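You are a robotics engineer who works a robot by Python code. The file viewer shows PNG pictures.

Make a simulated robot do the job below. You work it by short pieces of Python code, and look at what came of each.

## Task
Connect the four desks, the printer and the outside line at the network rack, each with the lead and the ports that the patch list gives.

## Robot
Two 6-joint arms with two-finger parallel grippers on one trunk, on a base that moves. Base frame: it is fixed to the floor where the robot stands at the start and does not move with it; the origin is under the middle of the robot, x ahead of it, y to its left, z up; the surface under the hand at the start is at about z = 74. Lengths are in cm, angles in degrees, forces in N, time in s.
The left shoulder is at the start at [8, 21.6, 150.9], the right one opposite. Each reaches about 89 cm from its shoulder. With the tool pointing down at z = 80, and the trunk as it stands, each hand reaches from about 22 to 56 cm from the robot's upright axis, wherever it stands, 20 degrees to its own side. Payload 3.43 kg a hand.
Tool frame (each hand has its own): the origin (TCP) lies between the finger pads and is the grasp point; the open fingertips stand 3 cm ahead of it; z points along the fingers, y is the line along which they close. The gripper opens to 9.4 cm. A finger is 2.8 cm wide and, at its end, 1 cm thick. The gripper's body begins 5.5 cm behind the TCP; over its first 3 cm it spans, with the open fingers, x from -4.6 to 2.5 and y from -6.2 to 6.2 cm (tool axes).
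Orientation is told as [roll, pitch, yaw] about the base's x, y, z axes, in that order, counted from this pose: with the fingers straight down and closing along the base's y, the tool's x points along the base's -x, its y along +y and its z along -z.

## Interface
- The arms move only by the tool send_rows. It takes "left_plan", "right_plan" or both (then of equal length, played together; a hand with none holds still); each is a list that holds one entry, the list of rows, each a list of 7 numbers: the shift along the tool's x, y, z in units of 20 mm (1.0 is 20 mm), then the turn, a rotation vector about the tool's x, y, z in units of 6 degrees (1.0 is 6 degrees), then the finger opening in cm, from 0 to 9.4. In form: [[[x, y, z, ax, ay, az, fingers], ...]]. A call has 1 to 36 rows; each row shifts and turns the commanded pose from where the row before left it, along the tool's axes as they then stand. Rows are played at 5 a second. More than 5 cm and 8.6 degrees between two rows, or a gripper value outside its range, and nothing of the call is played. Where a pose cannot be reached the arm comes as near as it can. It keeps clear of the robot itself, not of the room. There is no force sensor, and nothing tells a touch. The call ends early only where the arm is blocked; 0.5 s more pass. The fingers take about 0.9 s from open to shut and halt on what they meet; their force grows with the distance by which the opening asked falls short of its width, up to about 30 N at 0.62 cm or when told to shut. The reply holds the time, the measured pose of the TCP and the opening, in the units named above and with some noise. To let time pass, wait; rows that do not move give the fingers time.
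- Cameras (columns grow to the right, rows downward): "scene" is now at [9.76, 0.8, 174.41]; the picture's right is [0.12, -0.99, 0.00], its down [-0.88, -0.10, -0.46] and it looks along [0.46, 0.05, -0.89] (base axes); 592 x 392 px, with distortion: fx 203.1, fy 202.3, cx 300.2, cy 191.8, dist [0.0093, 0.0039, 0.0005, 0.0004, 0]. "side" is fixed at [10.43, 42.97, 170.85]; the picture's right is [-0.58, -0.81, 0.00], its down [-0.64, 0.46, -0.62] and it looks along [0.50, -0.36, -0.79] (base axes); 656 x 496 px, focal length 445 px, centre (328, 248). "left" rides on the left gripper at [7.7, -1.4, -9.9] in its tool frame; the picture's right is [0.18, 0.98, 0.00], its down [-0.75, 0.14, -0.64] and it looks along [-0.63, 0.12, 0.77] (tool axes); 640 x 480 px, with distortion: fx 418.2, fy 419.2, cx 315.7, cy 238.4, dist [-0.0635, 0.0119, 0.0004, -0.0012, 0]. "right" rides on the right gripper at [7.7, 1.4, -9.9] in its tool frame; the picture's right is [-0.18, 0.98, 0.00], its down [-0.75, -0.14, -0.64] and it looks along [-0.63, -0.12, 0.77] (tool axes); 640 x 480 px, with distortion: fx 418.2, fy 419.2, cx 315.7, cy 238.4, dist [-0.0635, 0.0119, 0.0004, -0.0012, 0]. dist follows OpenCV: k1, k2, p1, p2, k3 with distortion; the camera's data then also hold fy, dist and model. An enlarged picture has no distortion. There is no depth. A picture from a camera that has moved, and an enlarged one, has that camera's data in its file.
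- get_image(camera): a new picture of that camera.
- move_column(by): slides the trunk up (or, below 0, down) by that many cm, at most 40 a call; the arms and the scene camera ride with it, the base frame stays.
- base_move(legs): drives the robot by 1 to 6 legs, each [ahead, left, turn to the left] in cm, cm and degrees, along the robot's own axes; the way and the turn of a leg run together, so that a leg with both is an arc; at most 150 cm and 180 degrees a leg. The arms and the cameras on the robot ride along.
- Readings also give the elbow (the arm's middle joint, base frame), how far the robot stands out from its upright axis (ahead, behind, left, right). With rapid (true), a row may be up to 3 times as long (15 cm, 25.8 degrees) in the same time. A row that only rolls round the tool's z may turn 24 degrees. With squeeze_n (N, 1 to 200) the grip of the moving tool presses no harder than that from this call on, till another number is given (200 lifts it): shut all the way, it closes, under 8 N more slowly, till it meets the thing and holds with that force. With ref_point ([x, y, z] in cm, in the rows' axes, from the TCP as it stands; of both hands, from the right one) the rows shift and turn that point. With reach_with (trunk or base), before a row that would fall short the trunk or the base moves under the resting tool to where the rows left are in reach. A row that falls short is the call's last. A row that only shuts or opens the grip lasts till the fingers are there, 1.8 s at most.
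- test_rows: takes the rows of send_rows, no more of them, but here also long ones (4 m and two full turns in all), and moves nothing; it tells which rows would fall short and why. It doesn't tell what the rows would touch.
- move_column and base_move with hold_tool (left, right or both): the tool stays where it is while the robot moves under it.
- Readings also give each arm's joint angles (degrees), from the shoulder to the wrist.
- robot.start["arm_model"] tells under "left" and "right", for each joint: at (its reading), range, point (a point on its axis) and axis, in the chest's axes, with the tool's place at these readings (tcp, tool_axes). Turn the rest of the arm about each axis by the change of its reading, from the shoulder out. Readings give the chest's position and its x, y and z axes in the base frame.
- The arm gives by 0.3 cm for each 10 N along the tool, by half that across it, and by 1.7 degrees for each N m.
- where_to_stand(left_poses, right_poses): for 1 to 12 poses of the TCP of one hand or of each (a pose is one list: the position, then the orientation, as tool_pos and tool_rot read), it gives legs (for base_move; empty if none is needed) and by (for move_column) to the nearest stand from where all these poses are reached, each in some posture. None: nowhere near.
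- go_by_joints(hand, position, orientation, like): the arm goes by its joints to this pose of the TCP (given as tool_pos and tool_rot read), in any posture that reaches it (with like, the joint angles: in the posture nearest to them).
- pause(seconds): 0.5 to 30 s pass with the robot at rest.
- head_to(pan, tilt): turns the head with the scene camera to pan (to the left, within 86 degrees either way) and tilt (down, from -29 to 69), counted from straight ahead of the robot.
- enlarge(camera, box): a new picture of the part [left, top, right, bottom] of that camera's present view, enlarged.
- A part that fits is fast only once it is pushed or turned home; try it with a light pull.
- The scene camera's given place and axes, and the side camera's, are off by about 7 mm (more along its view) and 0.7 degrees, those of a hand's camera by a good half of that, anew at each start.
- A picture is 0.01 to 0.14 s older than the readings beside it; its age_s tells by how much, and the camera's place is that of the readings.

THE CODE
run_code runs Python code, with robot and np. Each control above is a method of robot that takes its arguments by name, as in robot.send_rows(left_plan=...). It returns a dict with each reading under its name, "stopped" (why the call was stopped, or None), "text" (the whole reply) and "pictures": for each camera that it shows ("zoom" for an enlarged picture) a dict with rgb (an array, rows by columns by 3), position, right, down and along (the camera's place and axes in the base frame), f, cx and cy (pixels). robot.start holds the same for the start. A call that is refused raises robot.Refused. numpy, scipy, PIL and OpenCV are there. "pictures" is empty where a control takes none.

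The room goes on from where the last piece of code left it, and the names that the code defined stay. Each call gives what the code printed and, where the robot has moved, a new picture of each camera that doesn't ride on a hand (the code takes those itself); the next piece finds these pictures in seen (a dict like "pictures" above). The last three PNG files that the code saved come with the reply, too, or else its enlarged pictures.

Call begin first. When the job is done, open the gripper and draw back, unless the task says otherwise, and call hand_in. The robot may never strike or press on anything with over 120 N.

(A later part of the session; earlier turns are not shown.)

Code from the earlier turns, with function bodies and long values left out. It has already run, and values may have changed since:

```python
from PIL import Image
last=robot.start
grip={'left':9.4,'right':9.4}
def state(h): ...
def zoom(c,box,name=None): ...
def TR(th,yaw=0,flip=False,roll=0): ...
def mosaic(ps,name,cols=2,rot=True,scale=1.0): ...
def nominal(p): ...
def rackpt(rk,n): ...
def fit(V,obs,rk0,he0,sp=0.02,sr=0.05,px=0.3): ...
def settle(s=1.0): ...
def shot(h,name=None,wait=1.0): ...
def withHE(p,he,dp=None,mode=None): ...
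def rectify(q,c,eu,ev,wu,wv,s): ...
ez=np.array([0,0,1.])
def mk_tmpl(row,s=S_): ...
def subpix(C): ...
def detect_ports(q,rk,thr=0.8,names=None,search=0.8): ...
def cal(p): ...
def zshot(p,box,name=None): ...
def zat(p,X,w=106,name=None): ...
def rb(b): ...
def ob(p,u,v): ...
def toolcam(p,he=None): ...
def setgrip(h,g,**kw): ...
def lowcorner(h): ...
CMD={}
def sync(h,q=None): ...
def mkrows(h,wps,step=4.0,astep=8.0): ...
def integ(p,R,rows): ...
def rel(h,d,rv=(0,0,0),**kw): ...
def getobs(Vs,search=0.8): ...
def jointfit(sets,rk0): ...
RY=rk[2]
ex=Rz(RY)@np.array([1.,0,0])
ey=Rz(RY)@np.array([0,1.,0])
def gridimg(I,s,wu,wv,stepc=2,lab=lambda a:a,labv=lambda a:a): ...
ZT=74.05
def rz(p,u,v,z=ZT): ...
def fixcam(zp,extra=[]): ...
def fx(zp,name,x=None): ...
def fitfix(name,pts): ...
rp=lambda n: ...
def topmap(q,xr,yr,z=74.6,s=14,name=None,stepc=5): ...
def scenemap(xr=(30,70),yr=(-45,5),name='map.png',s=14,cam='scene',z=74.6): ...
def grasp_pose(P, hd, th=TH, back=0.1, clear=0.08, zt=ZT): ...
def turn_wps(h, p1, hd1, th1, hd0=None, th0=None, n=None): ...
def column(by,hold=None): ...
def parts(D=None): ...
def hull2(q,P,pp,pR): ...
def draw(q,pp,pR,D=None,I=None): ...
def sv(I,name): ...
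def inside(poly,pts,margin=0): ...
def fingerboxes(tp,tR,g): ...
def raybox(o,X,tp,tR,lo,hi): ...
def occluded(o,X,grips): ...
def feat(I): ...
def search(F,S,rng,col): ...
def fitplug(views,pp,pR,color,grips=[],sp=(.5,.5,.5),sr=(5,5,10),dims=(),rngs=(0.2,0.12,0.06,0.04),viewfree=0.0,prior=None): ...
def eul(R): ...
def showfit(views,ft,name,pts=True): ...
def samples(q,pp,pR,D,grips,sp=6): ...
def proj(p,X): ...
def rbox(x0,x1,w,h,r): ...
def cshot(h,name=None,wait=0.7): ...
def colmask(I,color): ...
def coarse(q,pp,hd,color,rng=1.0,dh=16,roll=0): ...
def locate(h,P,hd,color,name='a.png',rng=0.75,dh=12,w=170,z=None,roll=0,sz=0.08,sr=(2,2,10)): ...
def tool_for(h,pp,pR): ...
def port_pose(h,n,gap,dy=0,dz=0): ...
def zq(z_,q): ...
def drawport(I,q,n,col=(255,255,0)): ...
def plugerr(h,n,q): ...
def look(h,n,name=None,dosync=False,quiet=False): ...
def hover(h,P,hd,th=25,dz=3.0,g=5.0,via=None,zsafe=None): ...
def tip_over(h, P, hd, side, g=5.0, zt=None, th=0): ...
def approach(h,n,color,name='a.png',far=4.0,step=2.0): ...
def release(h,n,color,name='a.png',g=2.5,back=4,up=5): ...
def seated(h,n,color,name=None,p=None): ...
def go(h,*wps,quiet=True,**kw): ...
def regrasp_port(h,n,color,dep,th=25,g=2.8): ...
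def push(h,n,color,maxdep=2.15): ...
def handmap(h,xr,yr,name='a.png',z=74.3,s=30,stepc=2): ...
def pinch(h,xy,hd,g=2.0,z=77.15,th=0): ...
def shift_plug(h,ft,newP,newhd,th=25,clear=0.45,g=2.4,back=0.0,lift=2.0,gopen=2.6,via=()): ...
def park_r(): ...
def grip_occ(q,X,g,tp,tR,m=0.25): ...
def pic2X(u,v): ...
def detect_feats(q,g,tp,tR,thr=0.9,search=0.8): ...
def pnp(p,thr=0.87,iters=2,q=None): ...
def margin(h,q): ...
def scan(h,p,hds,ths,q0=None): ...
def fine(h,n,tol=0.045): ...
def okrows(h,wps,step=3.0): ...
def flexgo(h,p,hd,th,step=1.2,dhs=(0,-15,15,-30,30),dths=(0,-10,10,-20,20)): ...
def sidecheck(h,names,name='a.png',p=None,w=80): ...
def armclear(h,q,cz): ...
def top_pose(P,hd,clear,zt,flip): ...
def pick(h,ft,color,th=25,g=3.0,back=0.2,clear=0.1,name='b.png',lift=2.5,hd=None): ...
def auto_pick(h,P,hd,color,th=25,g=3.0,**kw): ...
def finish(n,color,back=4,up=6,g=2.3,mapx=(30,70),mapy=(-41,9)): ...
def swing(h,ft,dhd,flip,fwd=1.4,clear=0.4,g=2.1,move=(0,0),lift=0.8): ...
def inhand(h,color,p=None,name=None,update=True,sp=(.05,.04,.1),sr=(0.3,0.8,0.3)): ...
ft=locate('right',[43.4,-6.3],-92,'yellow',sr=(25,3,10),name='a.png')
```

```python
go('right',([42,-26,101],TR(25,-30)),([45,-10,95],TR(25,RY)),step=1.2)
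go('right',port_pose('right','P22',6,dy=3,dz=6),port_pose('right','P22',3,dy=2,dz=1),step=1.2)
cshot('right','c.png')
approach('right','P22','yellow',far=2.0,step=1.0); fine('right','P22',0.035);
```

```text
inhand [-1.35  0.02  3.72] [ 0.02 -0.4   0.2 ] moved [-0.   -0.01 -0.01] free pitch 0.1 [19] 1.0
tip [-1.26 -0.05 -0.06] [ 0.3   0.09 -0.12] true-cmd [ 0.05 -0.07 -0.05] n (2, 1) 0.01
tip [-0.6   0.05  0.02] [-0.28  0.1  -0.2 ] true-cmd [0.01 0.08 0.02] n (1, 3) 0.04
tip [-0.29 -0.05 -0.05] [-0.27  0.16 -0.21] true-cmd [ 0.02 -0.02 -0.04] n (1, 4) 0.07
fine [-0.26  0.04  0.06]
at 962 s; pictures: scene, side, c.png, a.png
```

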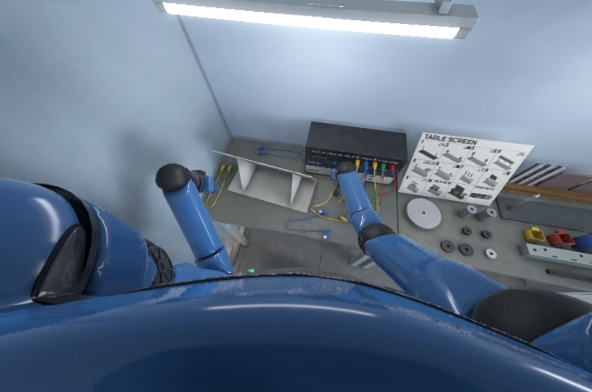

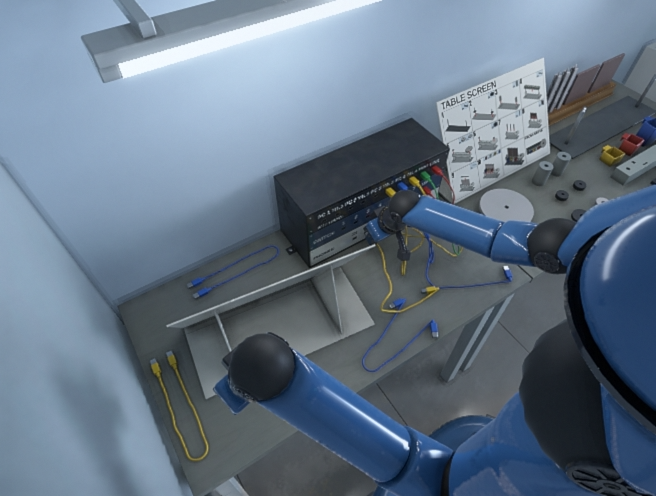

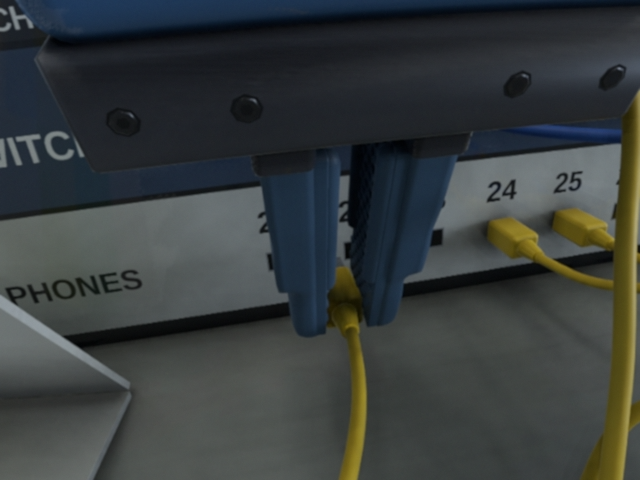

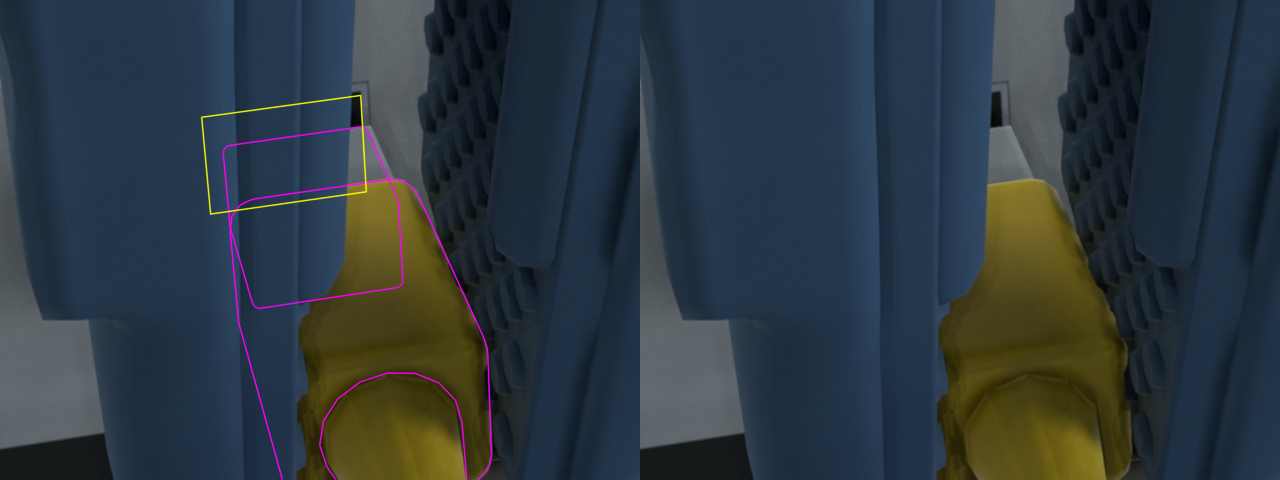

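```python
def fine(h,n,tol=0.04):
    for k in range(3):
        q,e=look(h,n,quiet=True)
        if abs(e[0][1])<tol and abs(e[0][2])<tol or k==2: break
        CMD[h]=(CMD[h][0]+0.5*(ey*e[0][1]+ez*e[0][2]),CMD[h][1]); go(h,port_pose(h,n,0.3),test=False)
    print('fine',e[0]); return e
fine('right','P22')
ok=push('right','P22','yellow'); print(ok)
if ok:
    setgrip('right',2.2); tp,tR=CMD['right']
    go('right',(tp-ex*0.8+ez*0.8,None),(tp-ex*3+ez*3+ey*1.5,None),(tp-ex*6+ez*9+ey*2,None),step=1.2)
    setgrip('right',6); seated('right','P22','yellow','a.png')
    go('right',([53,-12,100],None),([42,-44,100],TR(15,0))); scenemap((30,70),(-41,14),s=14)
```

```text
fine [-0.25  0.03  0.02]
tip [ 0.46  0.01 -0.03] [-0.32  0.16 -0.26] true-cmd [-0.08  0.05 -0.01] n (1, 4) 0.08
 cmd 1.2 tip [ 0.79  0.02 -0.02]
 cmd 1.5 tip [ 1.12  0.02 -0.02]
 cmd 1.75 tip [ 1.24  0.01 -0.02]
 cmd 1.9 tip [ 1.24  0.01 -0.02]
 pull test tip [ 1.24  0.01 -0.01] deflection 0.25
inhand [-1.35  0.02  3.67] [-0.04 -1.15  0.22] moved [-0.02 -0.01  0.05] free pitch -1.1 [18] 1.0
True
seated P22 [0.12 0.01 0.01] [ 0.31 -1.91  0.1 ] [88]
at 982 s; pictures: scene, side, a.png, map.png
```

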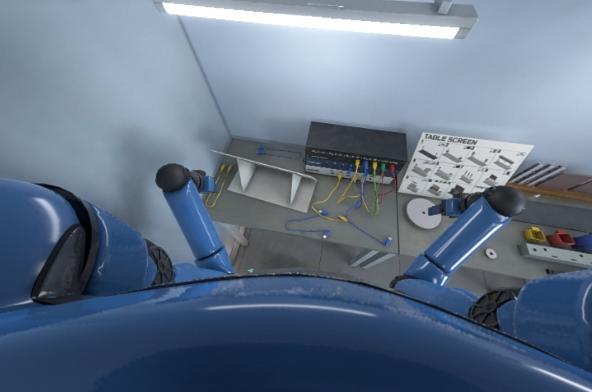

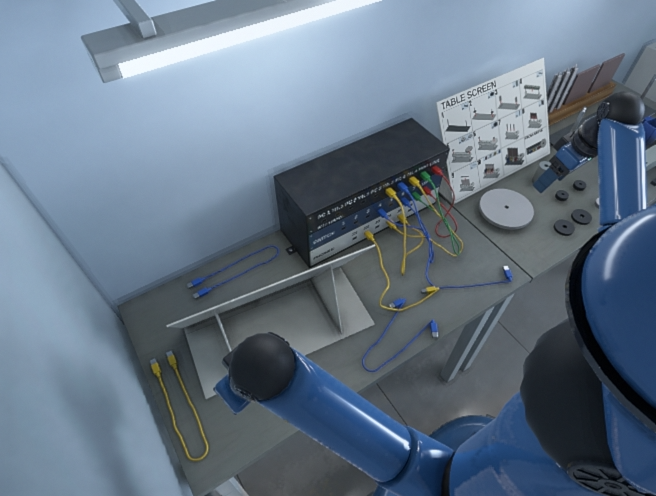

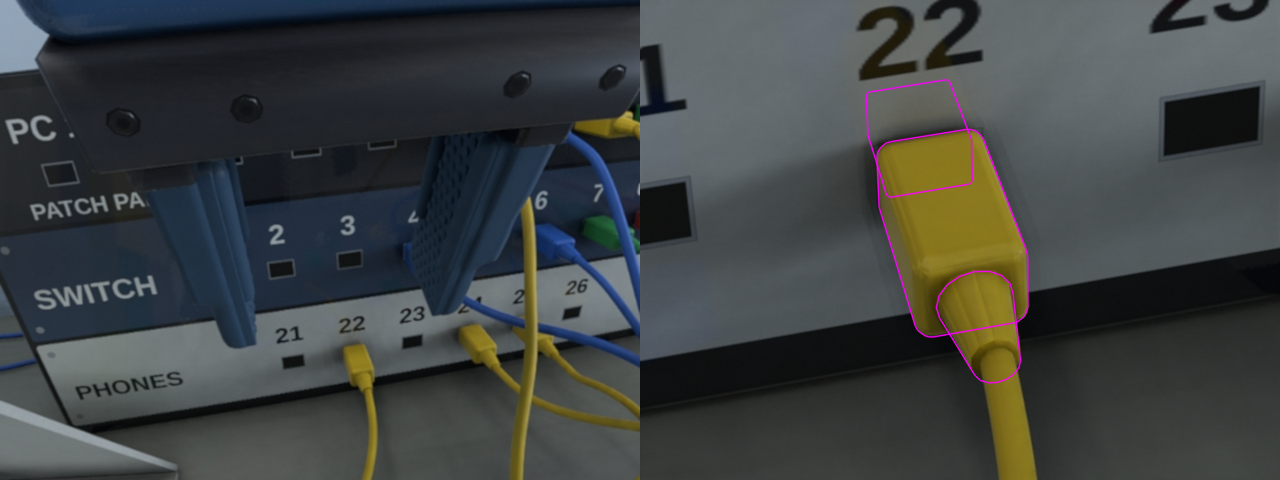

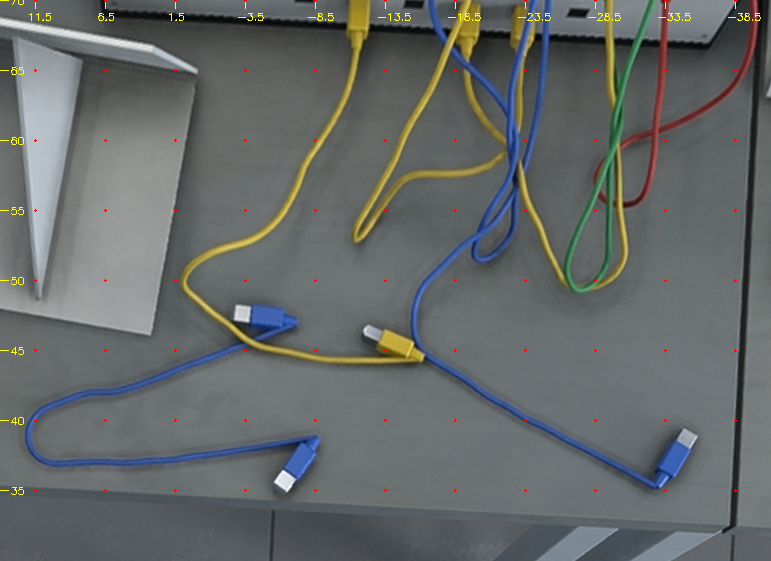

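```python
go('right',([42,-20,95],TR(10,-20)),([36,-6,86],TR(0,-35)),g=7)
ft=locate('right',[36.2,-6.6],145,'blue',sr=(15,3,10),w=200,name='a.png')
if ft['inl']>0.9 and abs(eul(ft['R'])[0])<20:
    P,hd=swing('right',ft,125,True,move=(0.3,-1.5),fwd=1.2)
    print(P,hd)
    ft,ok=auto_pick('right',P,hd,'blue')
```

```text
plug [36.02 -6.54 74.64] [ -1.47  -0.56 143.66] [69] 0.97
w 1.27
[ 38.98 -13.45  74.64] -91.33705520013211
plug [ 38.99 -13.69  74.58] [ -0.09   0.45 -91.63] [98] 0.99
pre-grasp [-1.25  0.06  3.78] [ 0.11 -0.3   0.2 ] ahead of corner 0.19 below 0.77 [132] 1.0
width 1.28 1.28
inhand [-1.27  0.02  3.74] [ 0.01 -0.29  0.12] moved [ 0.   -0.01  0.04] free pitch -0.2 [21] 0.95
at 1009 s; pictures: scene, side, a.png, c.png, b.png
```

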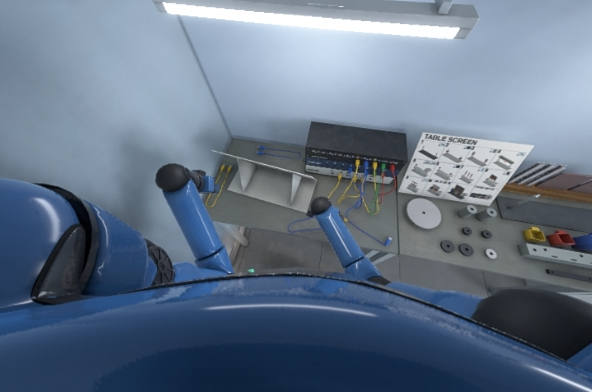

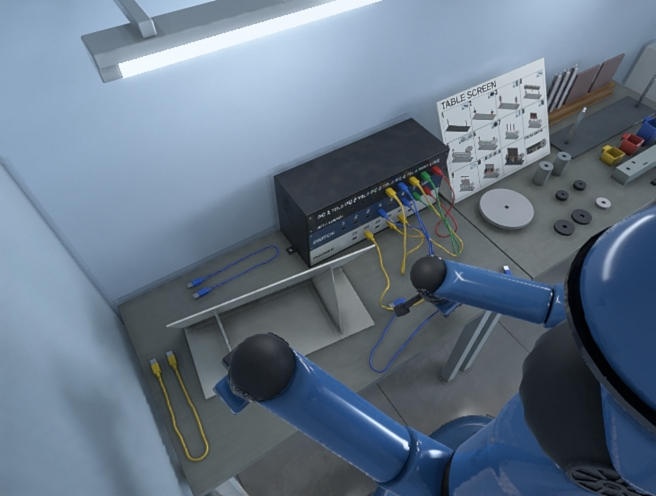

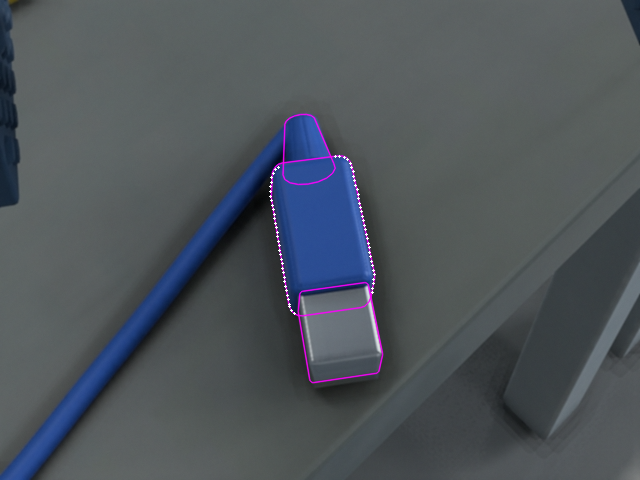

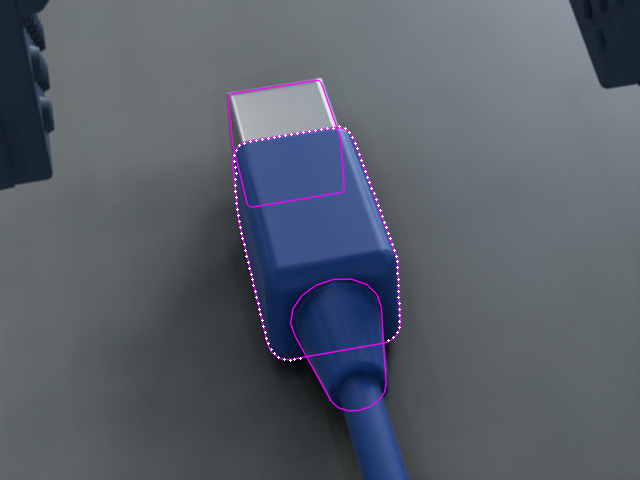

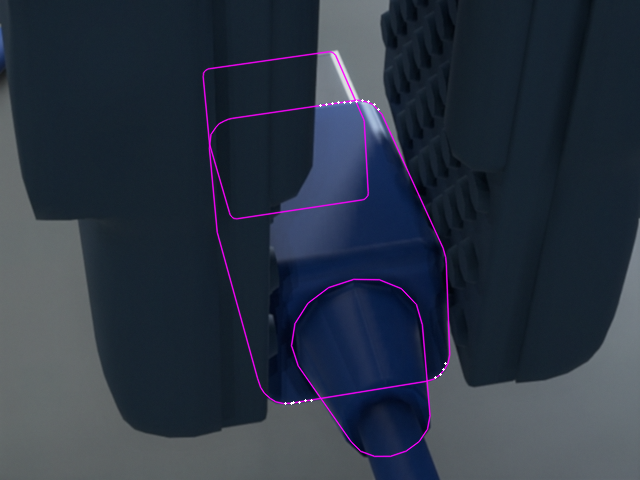

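```python
go('right',([41,-11,88],TR(22,-70)),step=1.5)
go('right',*turn_wps('right',[50,-8,92],RY,25),step=1.5)
go('right',port_pose('right','S3',4,dy=1.5,dz=2),step=1.2)
approach('right','S3','blue',far=2.5,step=1.0,name='c.png'); e=fine('right','S3')
if abs(e[0][1])<0.07 and abs(e[0][2])<0.07: finish('S3','blue',mapy=(-41,14))
```

```text
inhand [-1.27  0.02  3.73] [ 0.   -0.53  0.18] moved [-0.01 -0.01  0.01] free pitch -0.4 [19] 1.0
tip [-1.25  0.02 -0.01] [-0.05 -0.06 -0.22] true-cmd [ 0.06  0.03 -0.02] n (6, 6) 0.05
tip [-0.63  0.05 -0.06] [-0.05 -0.06  0.28] true-cmd [-0.03  0.04 -0.06] n (6, 7) 0.05
tip [-0.27  0.01  0.07] [-0.01 -0.14  0.34] true-cmd [ 0.02 -0.01  0.06] n (6, 9) 0.09
fine [-0.25 -0.06 -0.02]
tip [ 0.37 -0.01  0.02] [0.02 0.06 0.42] true-cmd [-0.18 -0.03  0.02] n (5, 9) 0.11
 cmd 1.2 tip [ 0.76 -0.01  0.02]
 cmd 1.5 tip [ 1.12 -0.01  0.03]
 cmd 1.75 tip [ 1.21 -0.01  0.02]
 cmd 1.9 tip [ 1.22 -0.01  0.02]
 pull test tip [ 1.21 -0.01  0.03] deflection 0.23
inhand [-1.26  0.04  3.72] [ 0.   -0.79  0.21] moved [-0.01  0.01  0.01] free pitch -0.4 [20] 0.95
pushed True
seated S3 [ 0.08 -0.01  0.02] [ 1.56 -0.25  0.64] [100]
at 1040 s; pictures: scene, side, c.png, a.png, map.png
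```

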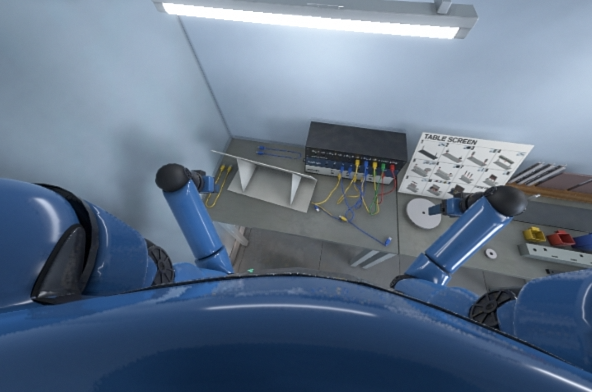

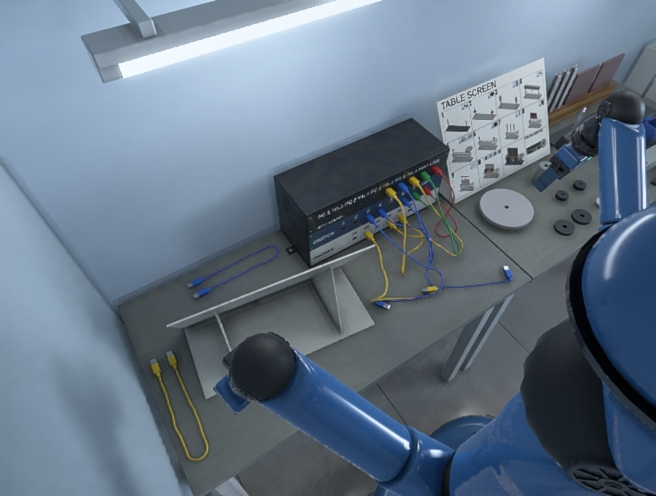

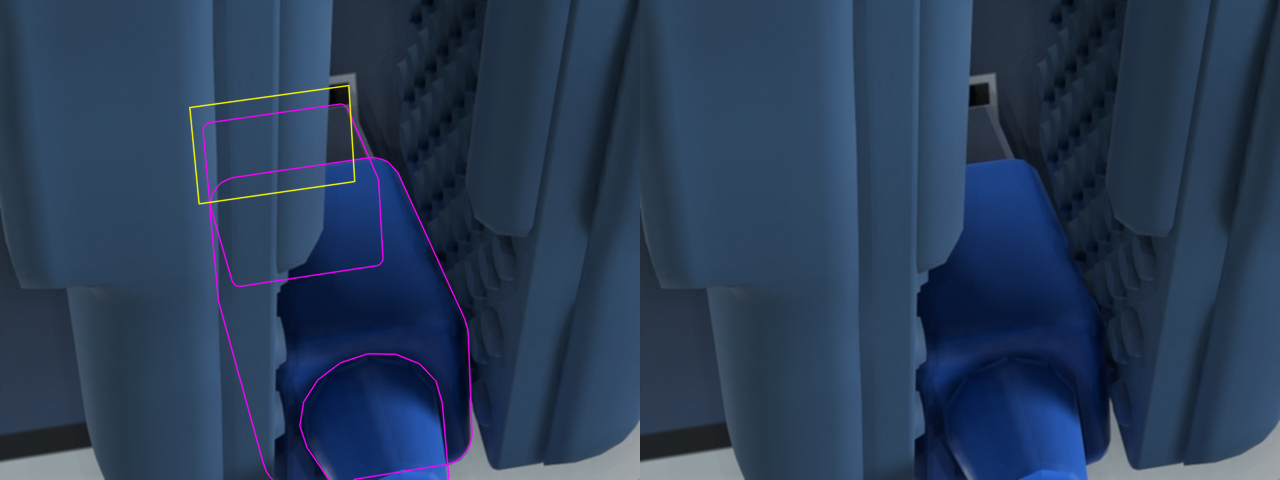

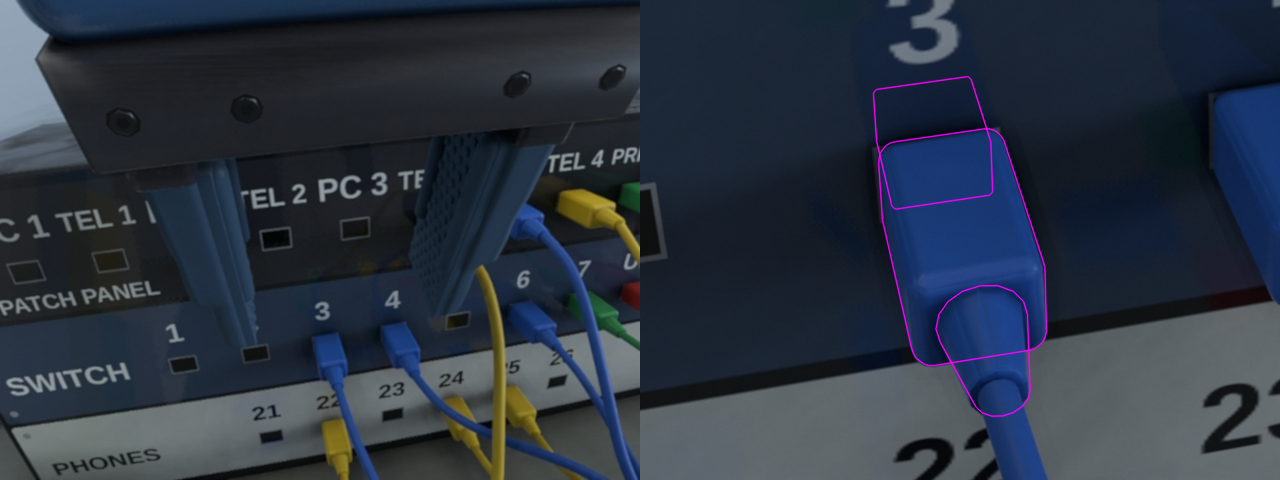

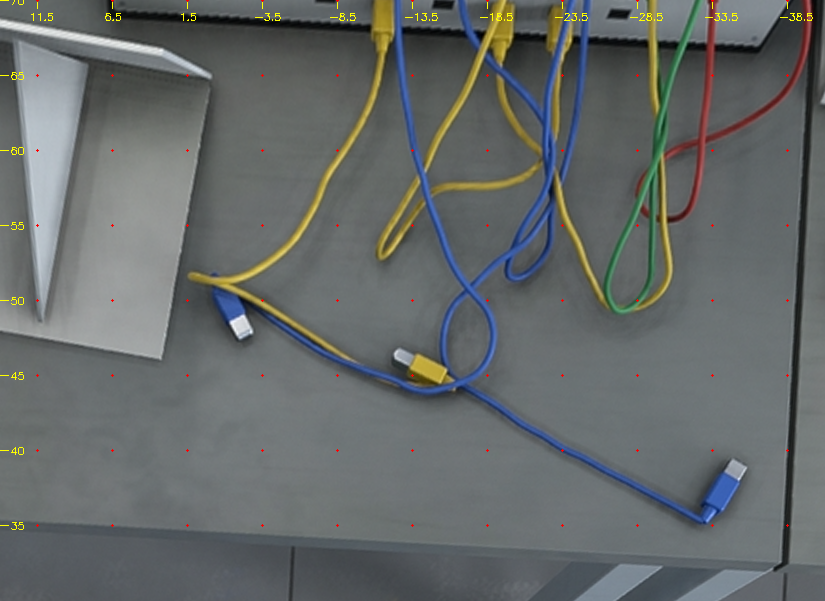

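```python
scenemap((28,92),(-45,58),name='a.png',s=10)
p=robot.get_image(camera='side')['pictures']['side']; Image.fromarray(np.asarray(p['rgb'])).save('b.png')
p=robot.get_image(camera='scene')['pictures']['scene']; Image.fromarray(np.asarray(p['rgb'])).resize((1184,784)).save('c.png')
```

```text
at 1040 s; pictures: a.png, b.png, c.png
```

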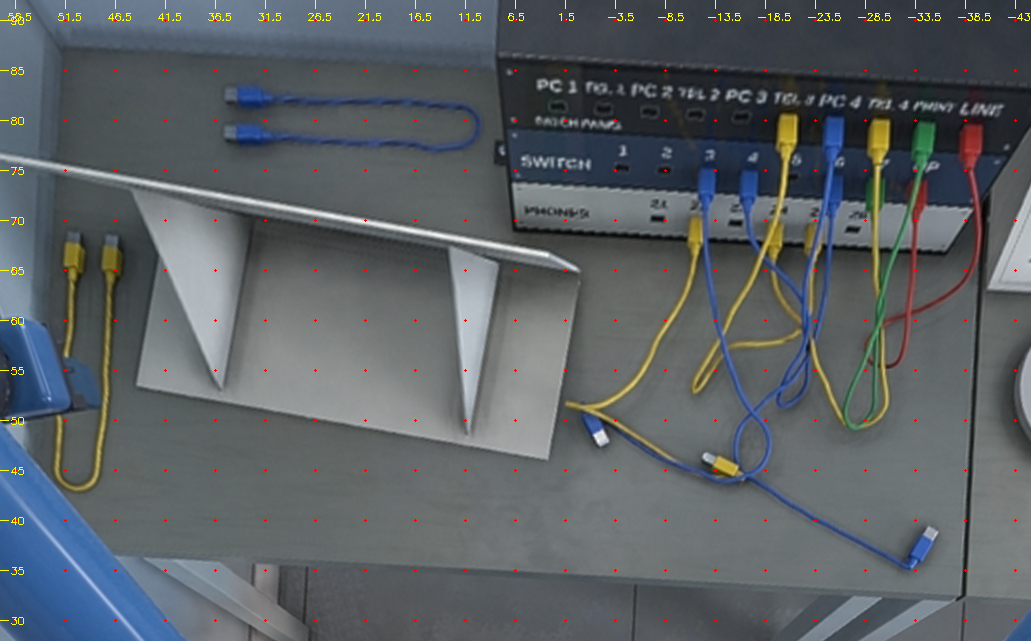

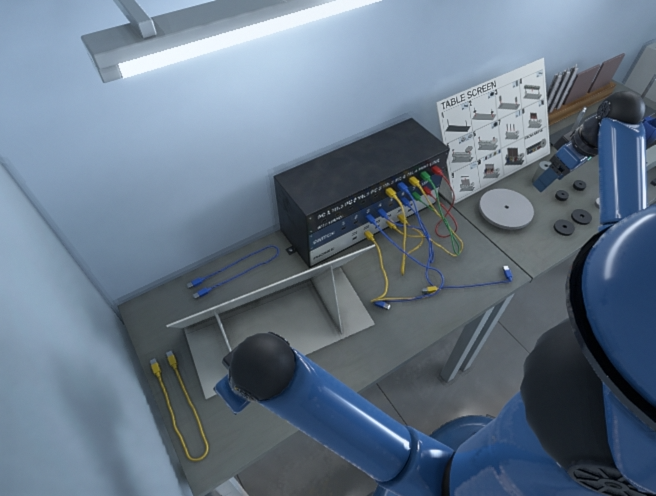

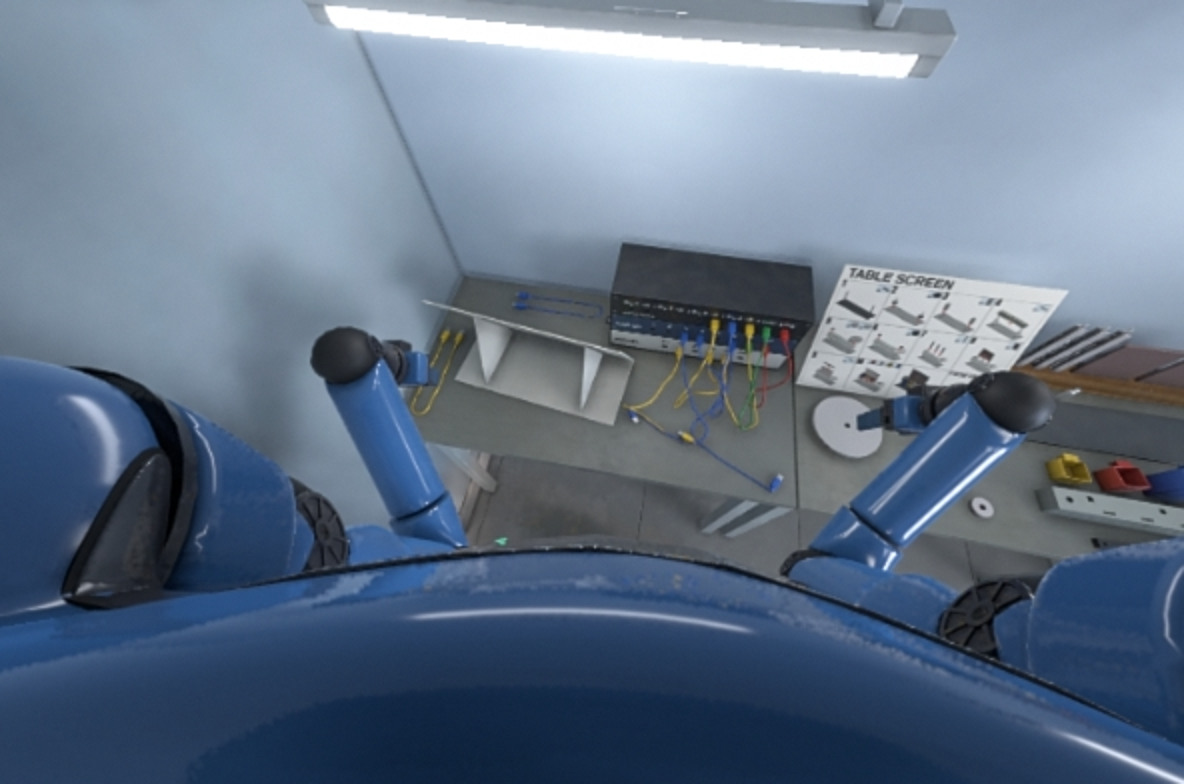

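```python
print(state('right')); print(state('left')); print(last['chest position'])
grip['right']=6
go('right',([46,-14,95],TR(22,0)))
p=cshot('right','a.png')
zat(p,np.array([46,-15,74.5]),220,'b.png')
zat(p,np.array([50,-2,74.5]),200,'c.png')
```

```text
right: [42.04, -44.19, 100.16] [0.1, -15.1, 0.3] g=5.97 j=[38.2, 6.6, 0.0, 116.4, 10.0, -110.7, -33.8]
left: [39.97, 37.87, 101.88] [-0.1, -21.7, 9.9] g=3.0 j=[31.6, -4.0, 0.0, 130.9, 8.2, -106.4, -18.0]
[0.04, -0.09, 141.32]
at 1043 s; pictures: scene, side, a.png, b.png, c.png
```

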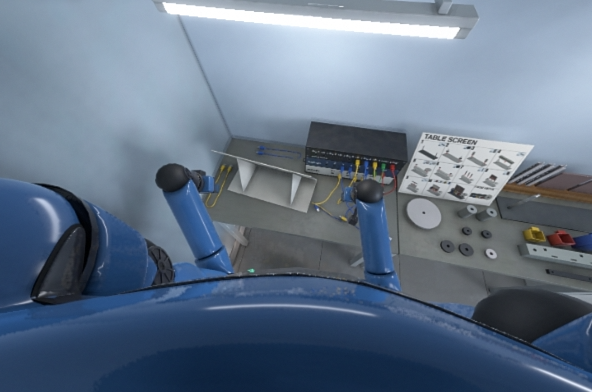

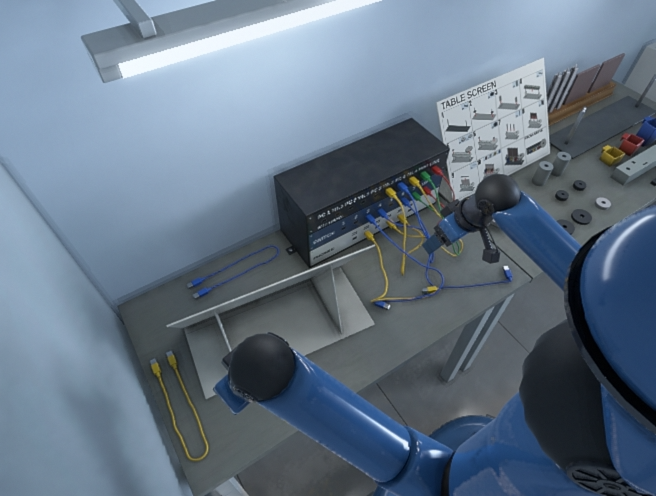

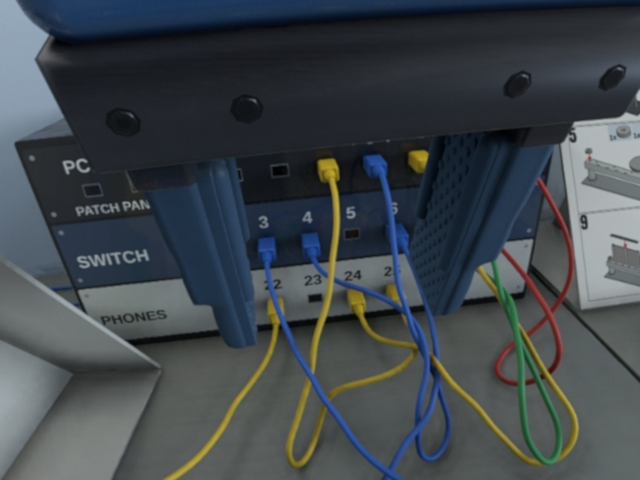

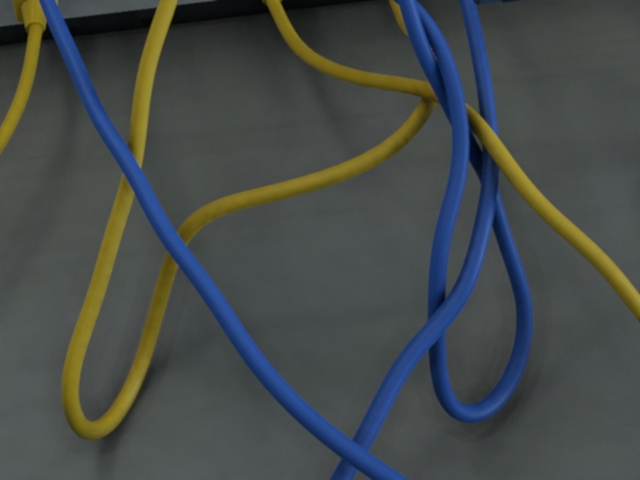

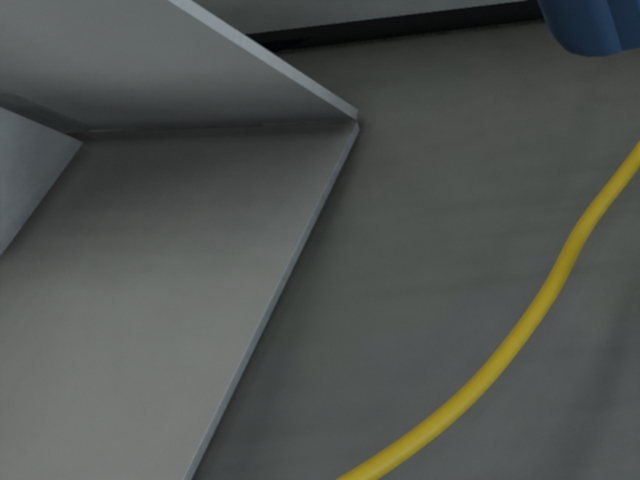

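```python
go('right',([39,-14,90],TR(15,0)),g=9)
p=cshot('right','a.png')
zat(p,np.array([46,-15,74.5]),220,'b.png')
zat(p,np.array([50,-2,74.5]),200,'c.png')
```

```text
at 1045 s; pictures: scene, side, a.png, b.png, c.png
```

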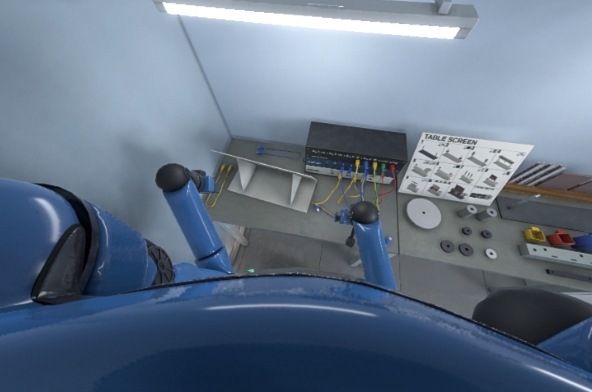

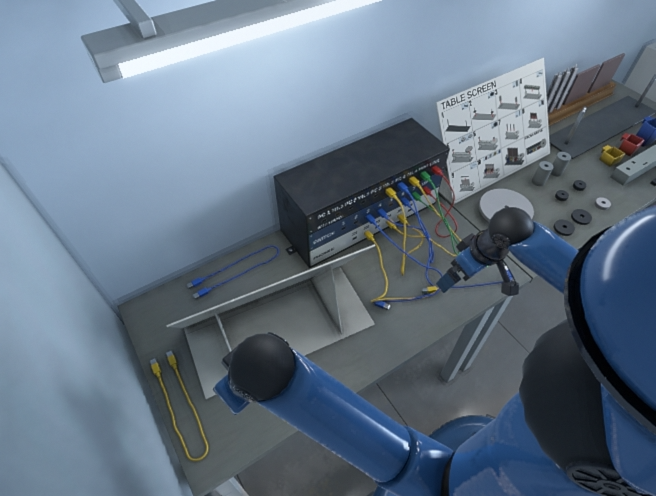

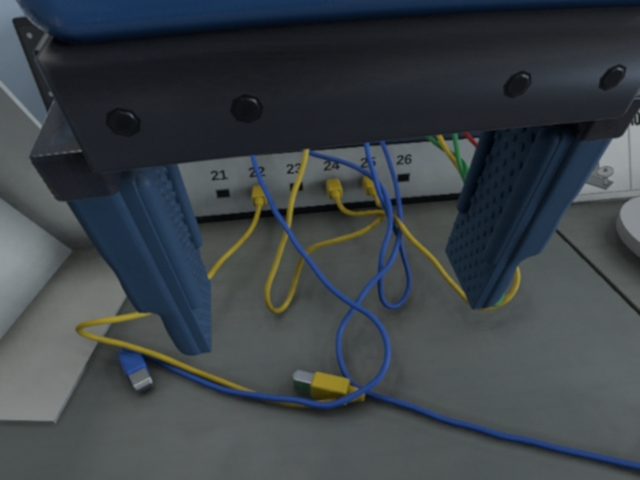

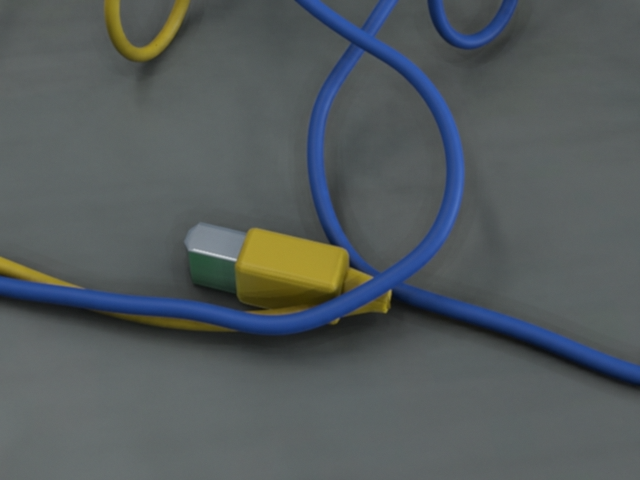

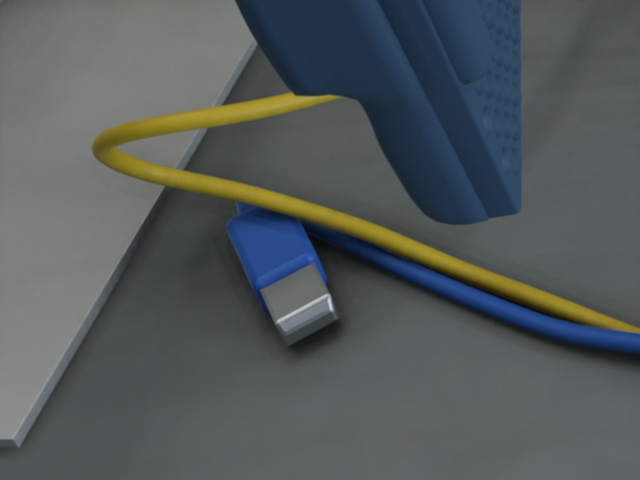

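```python
ft,ok=auto_pick('right',np.array([38.3,-34.7]),-32,'blue')
print(ok)
```

```text
plug [ 37.78 -34.4   74.48] [ -0.56   1.98 -31.79] [103] 1.0
pre-grasp [-1.37 -0.02  3.79] [-0.39  0.66  0.35] ahead of corner 0.3 below 0.73 [130] 0.98
width 1.28 1.28
inhand [-1.33  0.02  3.83] [-0.04 -0.06  0.16] moved [-0.02 -0.01 -0.05] free pitch -0.6 [21] 0.86
True
at 1053 s; pictures: scene, side, c.png, b.png
```

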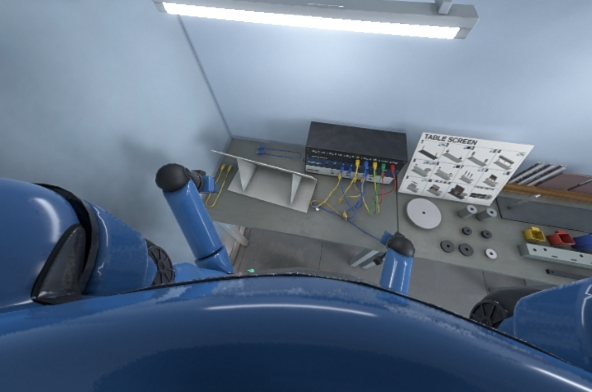

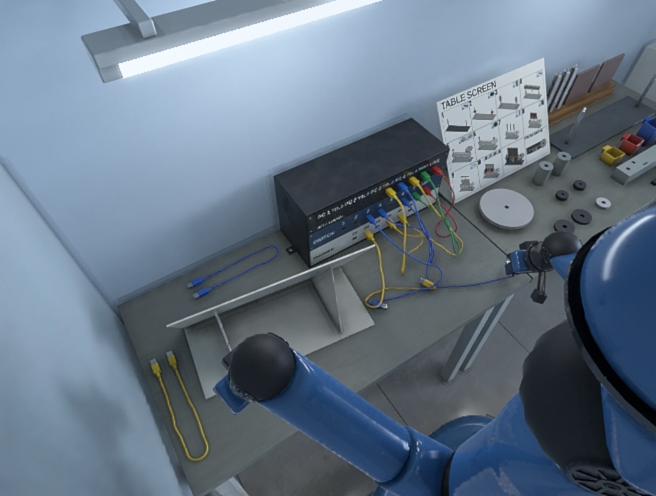

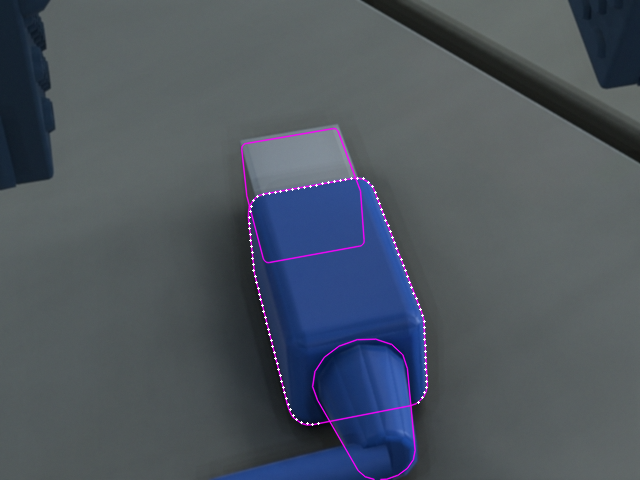

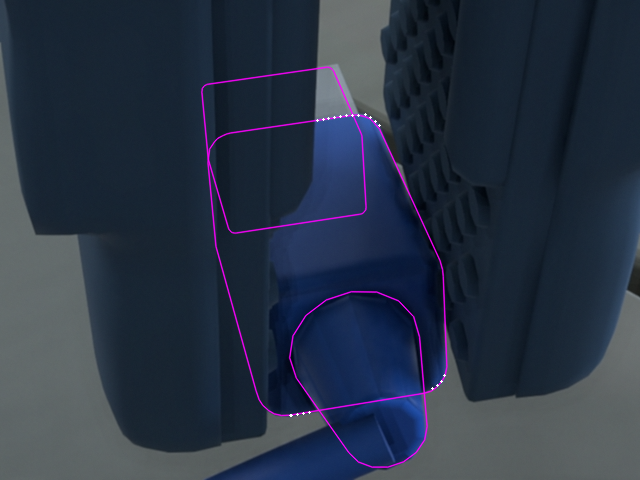

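```python
go('right',([37,-35,86],None),([38,-36,97],TR(25,-25)),step=1.5)
scenemap((30,70),(-41,9),name='a.png',s=15)
p=robot.get_image(camera='side')['pictures']['side']; zoom('side',[350,180,530,330],'b.png')
```

```text
at 1056 s; pictures: scene, side, a.png, b.png
```

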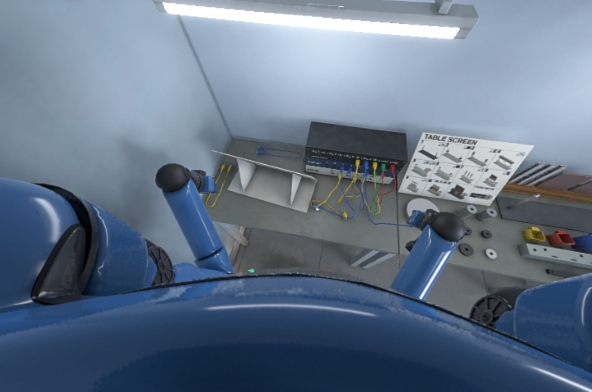

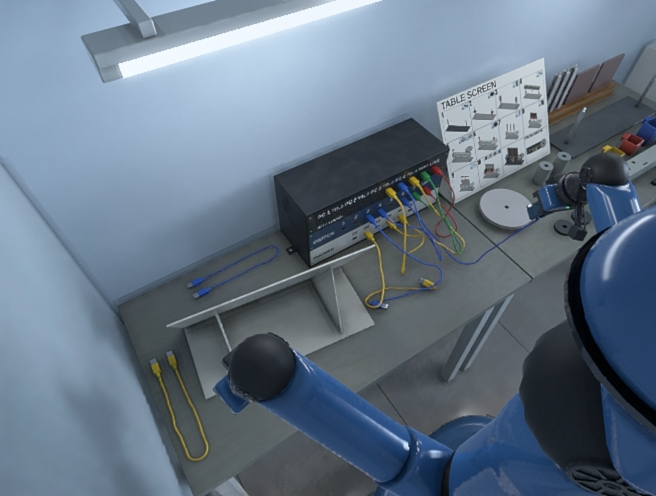

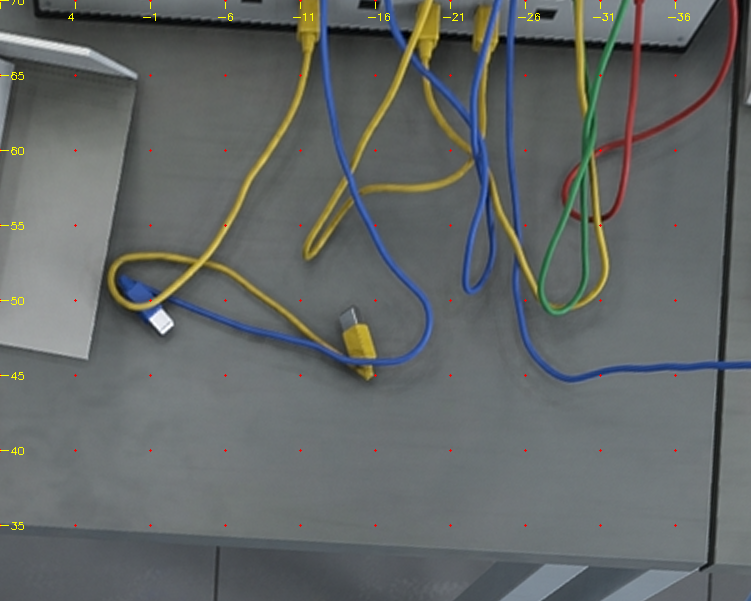

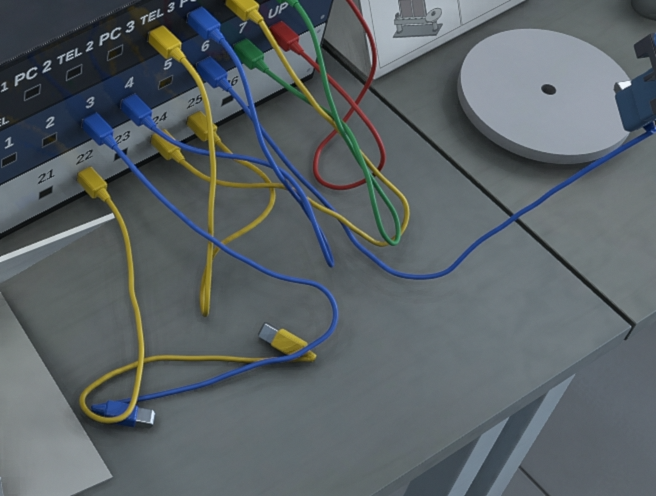

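```python
go('right',*turn_wps('right',[53,-13,98],RY,25),step=2.5)
approach('right','PC3','blue',name='a.png'); fine('right','PC3')
```

```text
inhand [-1.32  0.    3.78] [-0.05 -0.63  0.28] moved [-0.02 -0.03  0.04] free pitch -1.0 [20] 1.0
tip [-1.24 -0.09  0.12] [-0.17 -0.72  0.37] true-cmd [ 0.08 -0.09  0.06] n (8, 17) 0.08
tip [-0.62 -0.    0.05] [ 0.23 -0.12 -0.14] true-cmd [-0.02 -0.    0.04] n (8, 17) 0.08
tip [-0.29  0.05 -0.06] [ 0.22 -0.13 -0.13] true-cmd [ 0.01  0.05 -0.07] n (8, 16) 0.08
fine [-0.28  0.05 -0.04]
at 1068 s; pictures: scene, side, a.png
```

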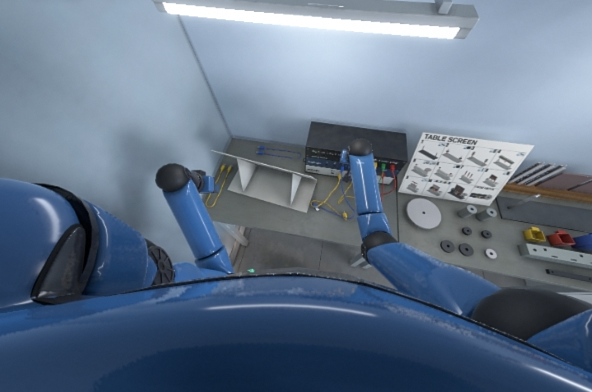

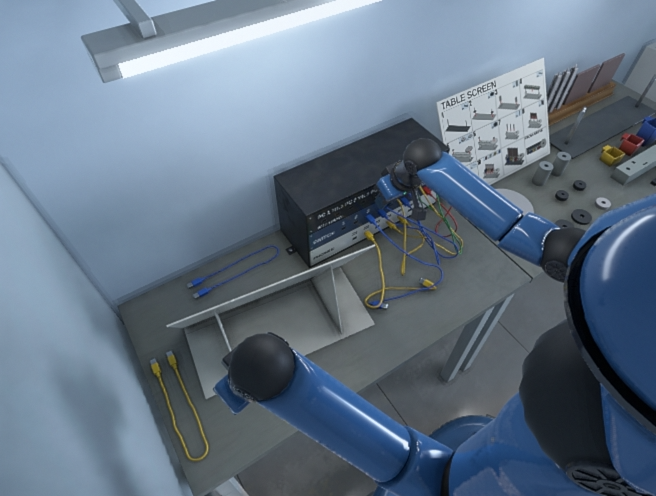

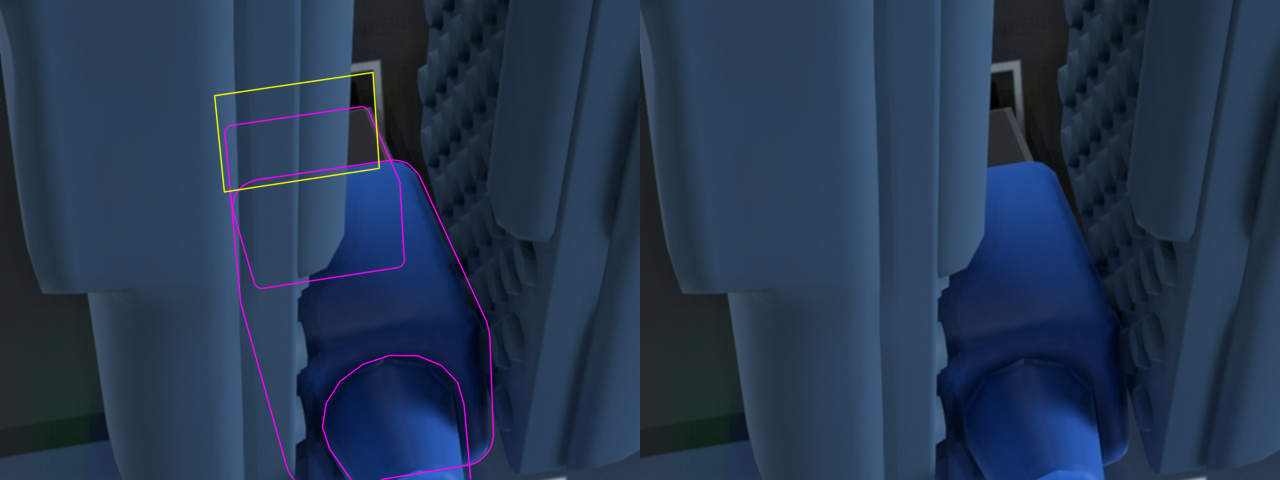

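```python
finish('PC3','blue')
```

```text
tip [0.41 0.   0.06] [ 0.27  0.02 -0.05] true-cmd [-0.14 -0.    0.06] n (7, 16) 0.07
 cmd 1.2 tip [0.74 0.   0.06]
 cmd 1.5 tip [ 1.15 -0.    0.05]
 cmd 1.75 tip [ 1.15 -0.    0.05]
 pull test tip [ 1.15 -0.    0.06] deflection 0.23
inhand [-1.32  0.05  3.75] [-0.05 -1.54  0.2 ] moved [-0.02  0.02  0.03] free pitch -1.5 [19] 0.95
pushed True
seated PC3 [0.06 0.01 0.03] [ 1.89 -0.82 -0.24] [99]
at 1084 s; pictures: scene, side, a.png, map.png
```

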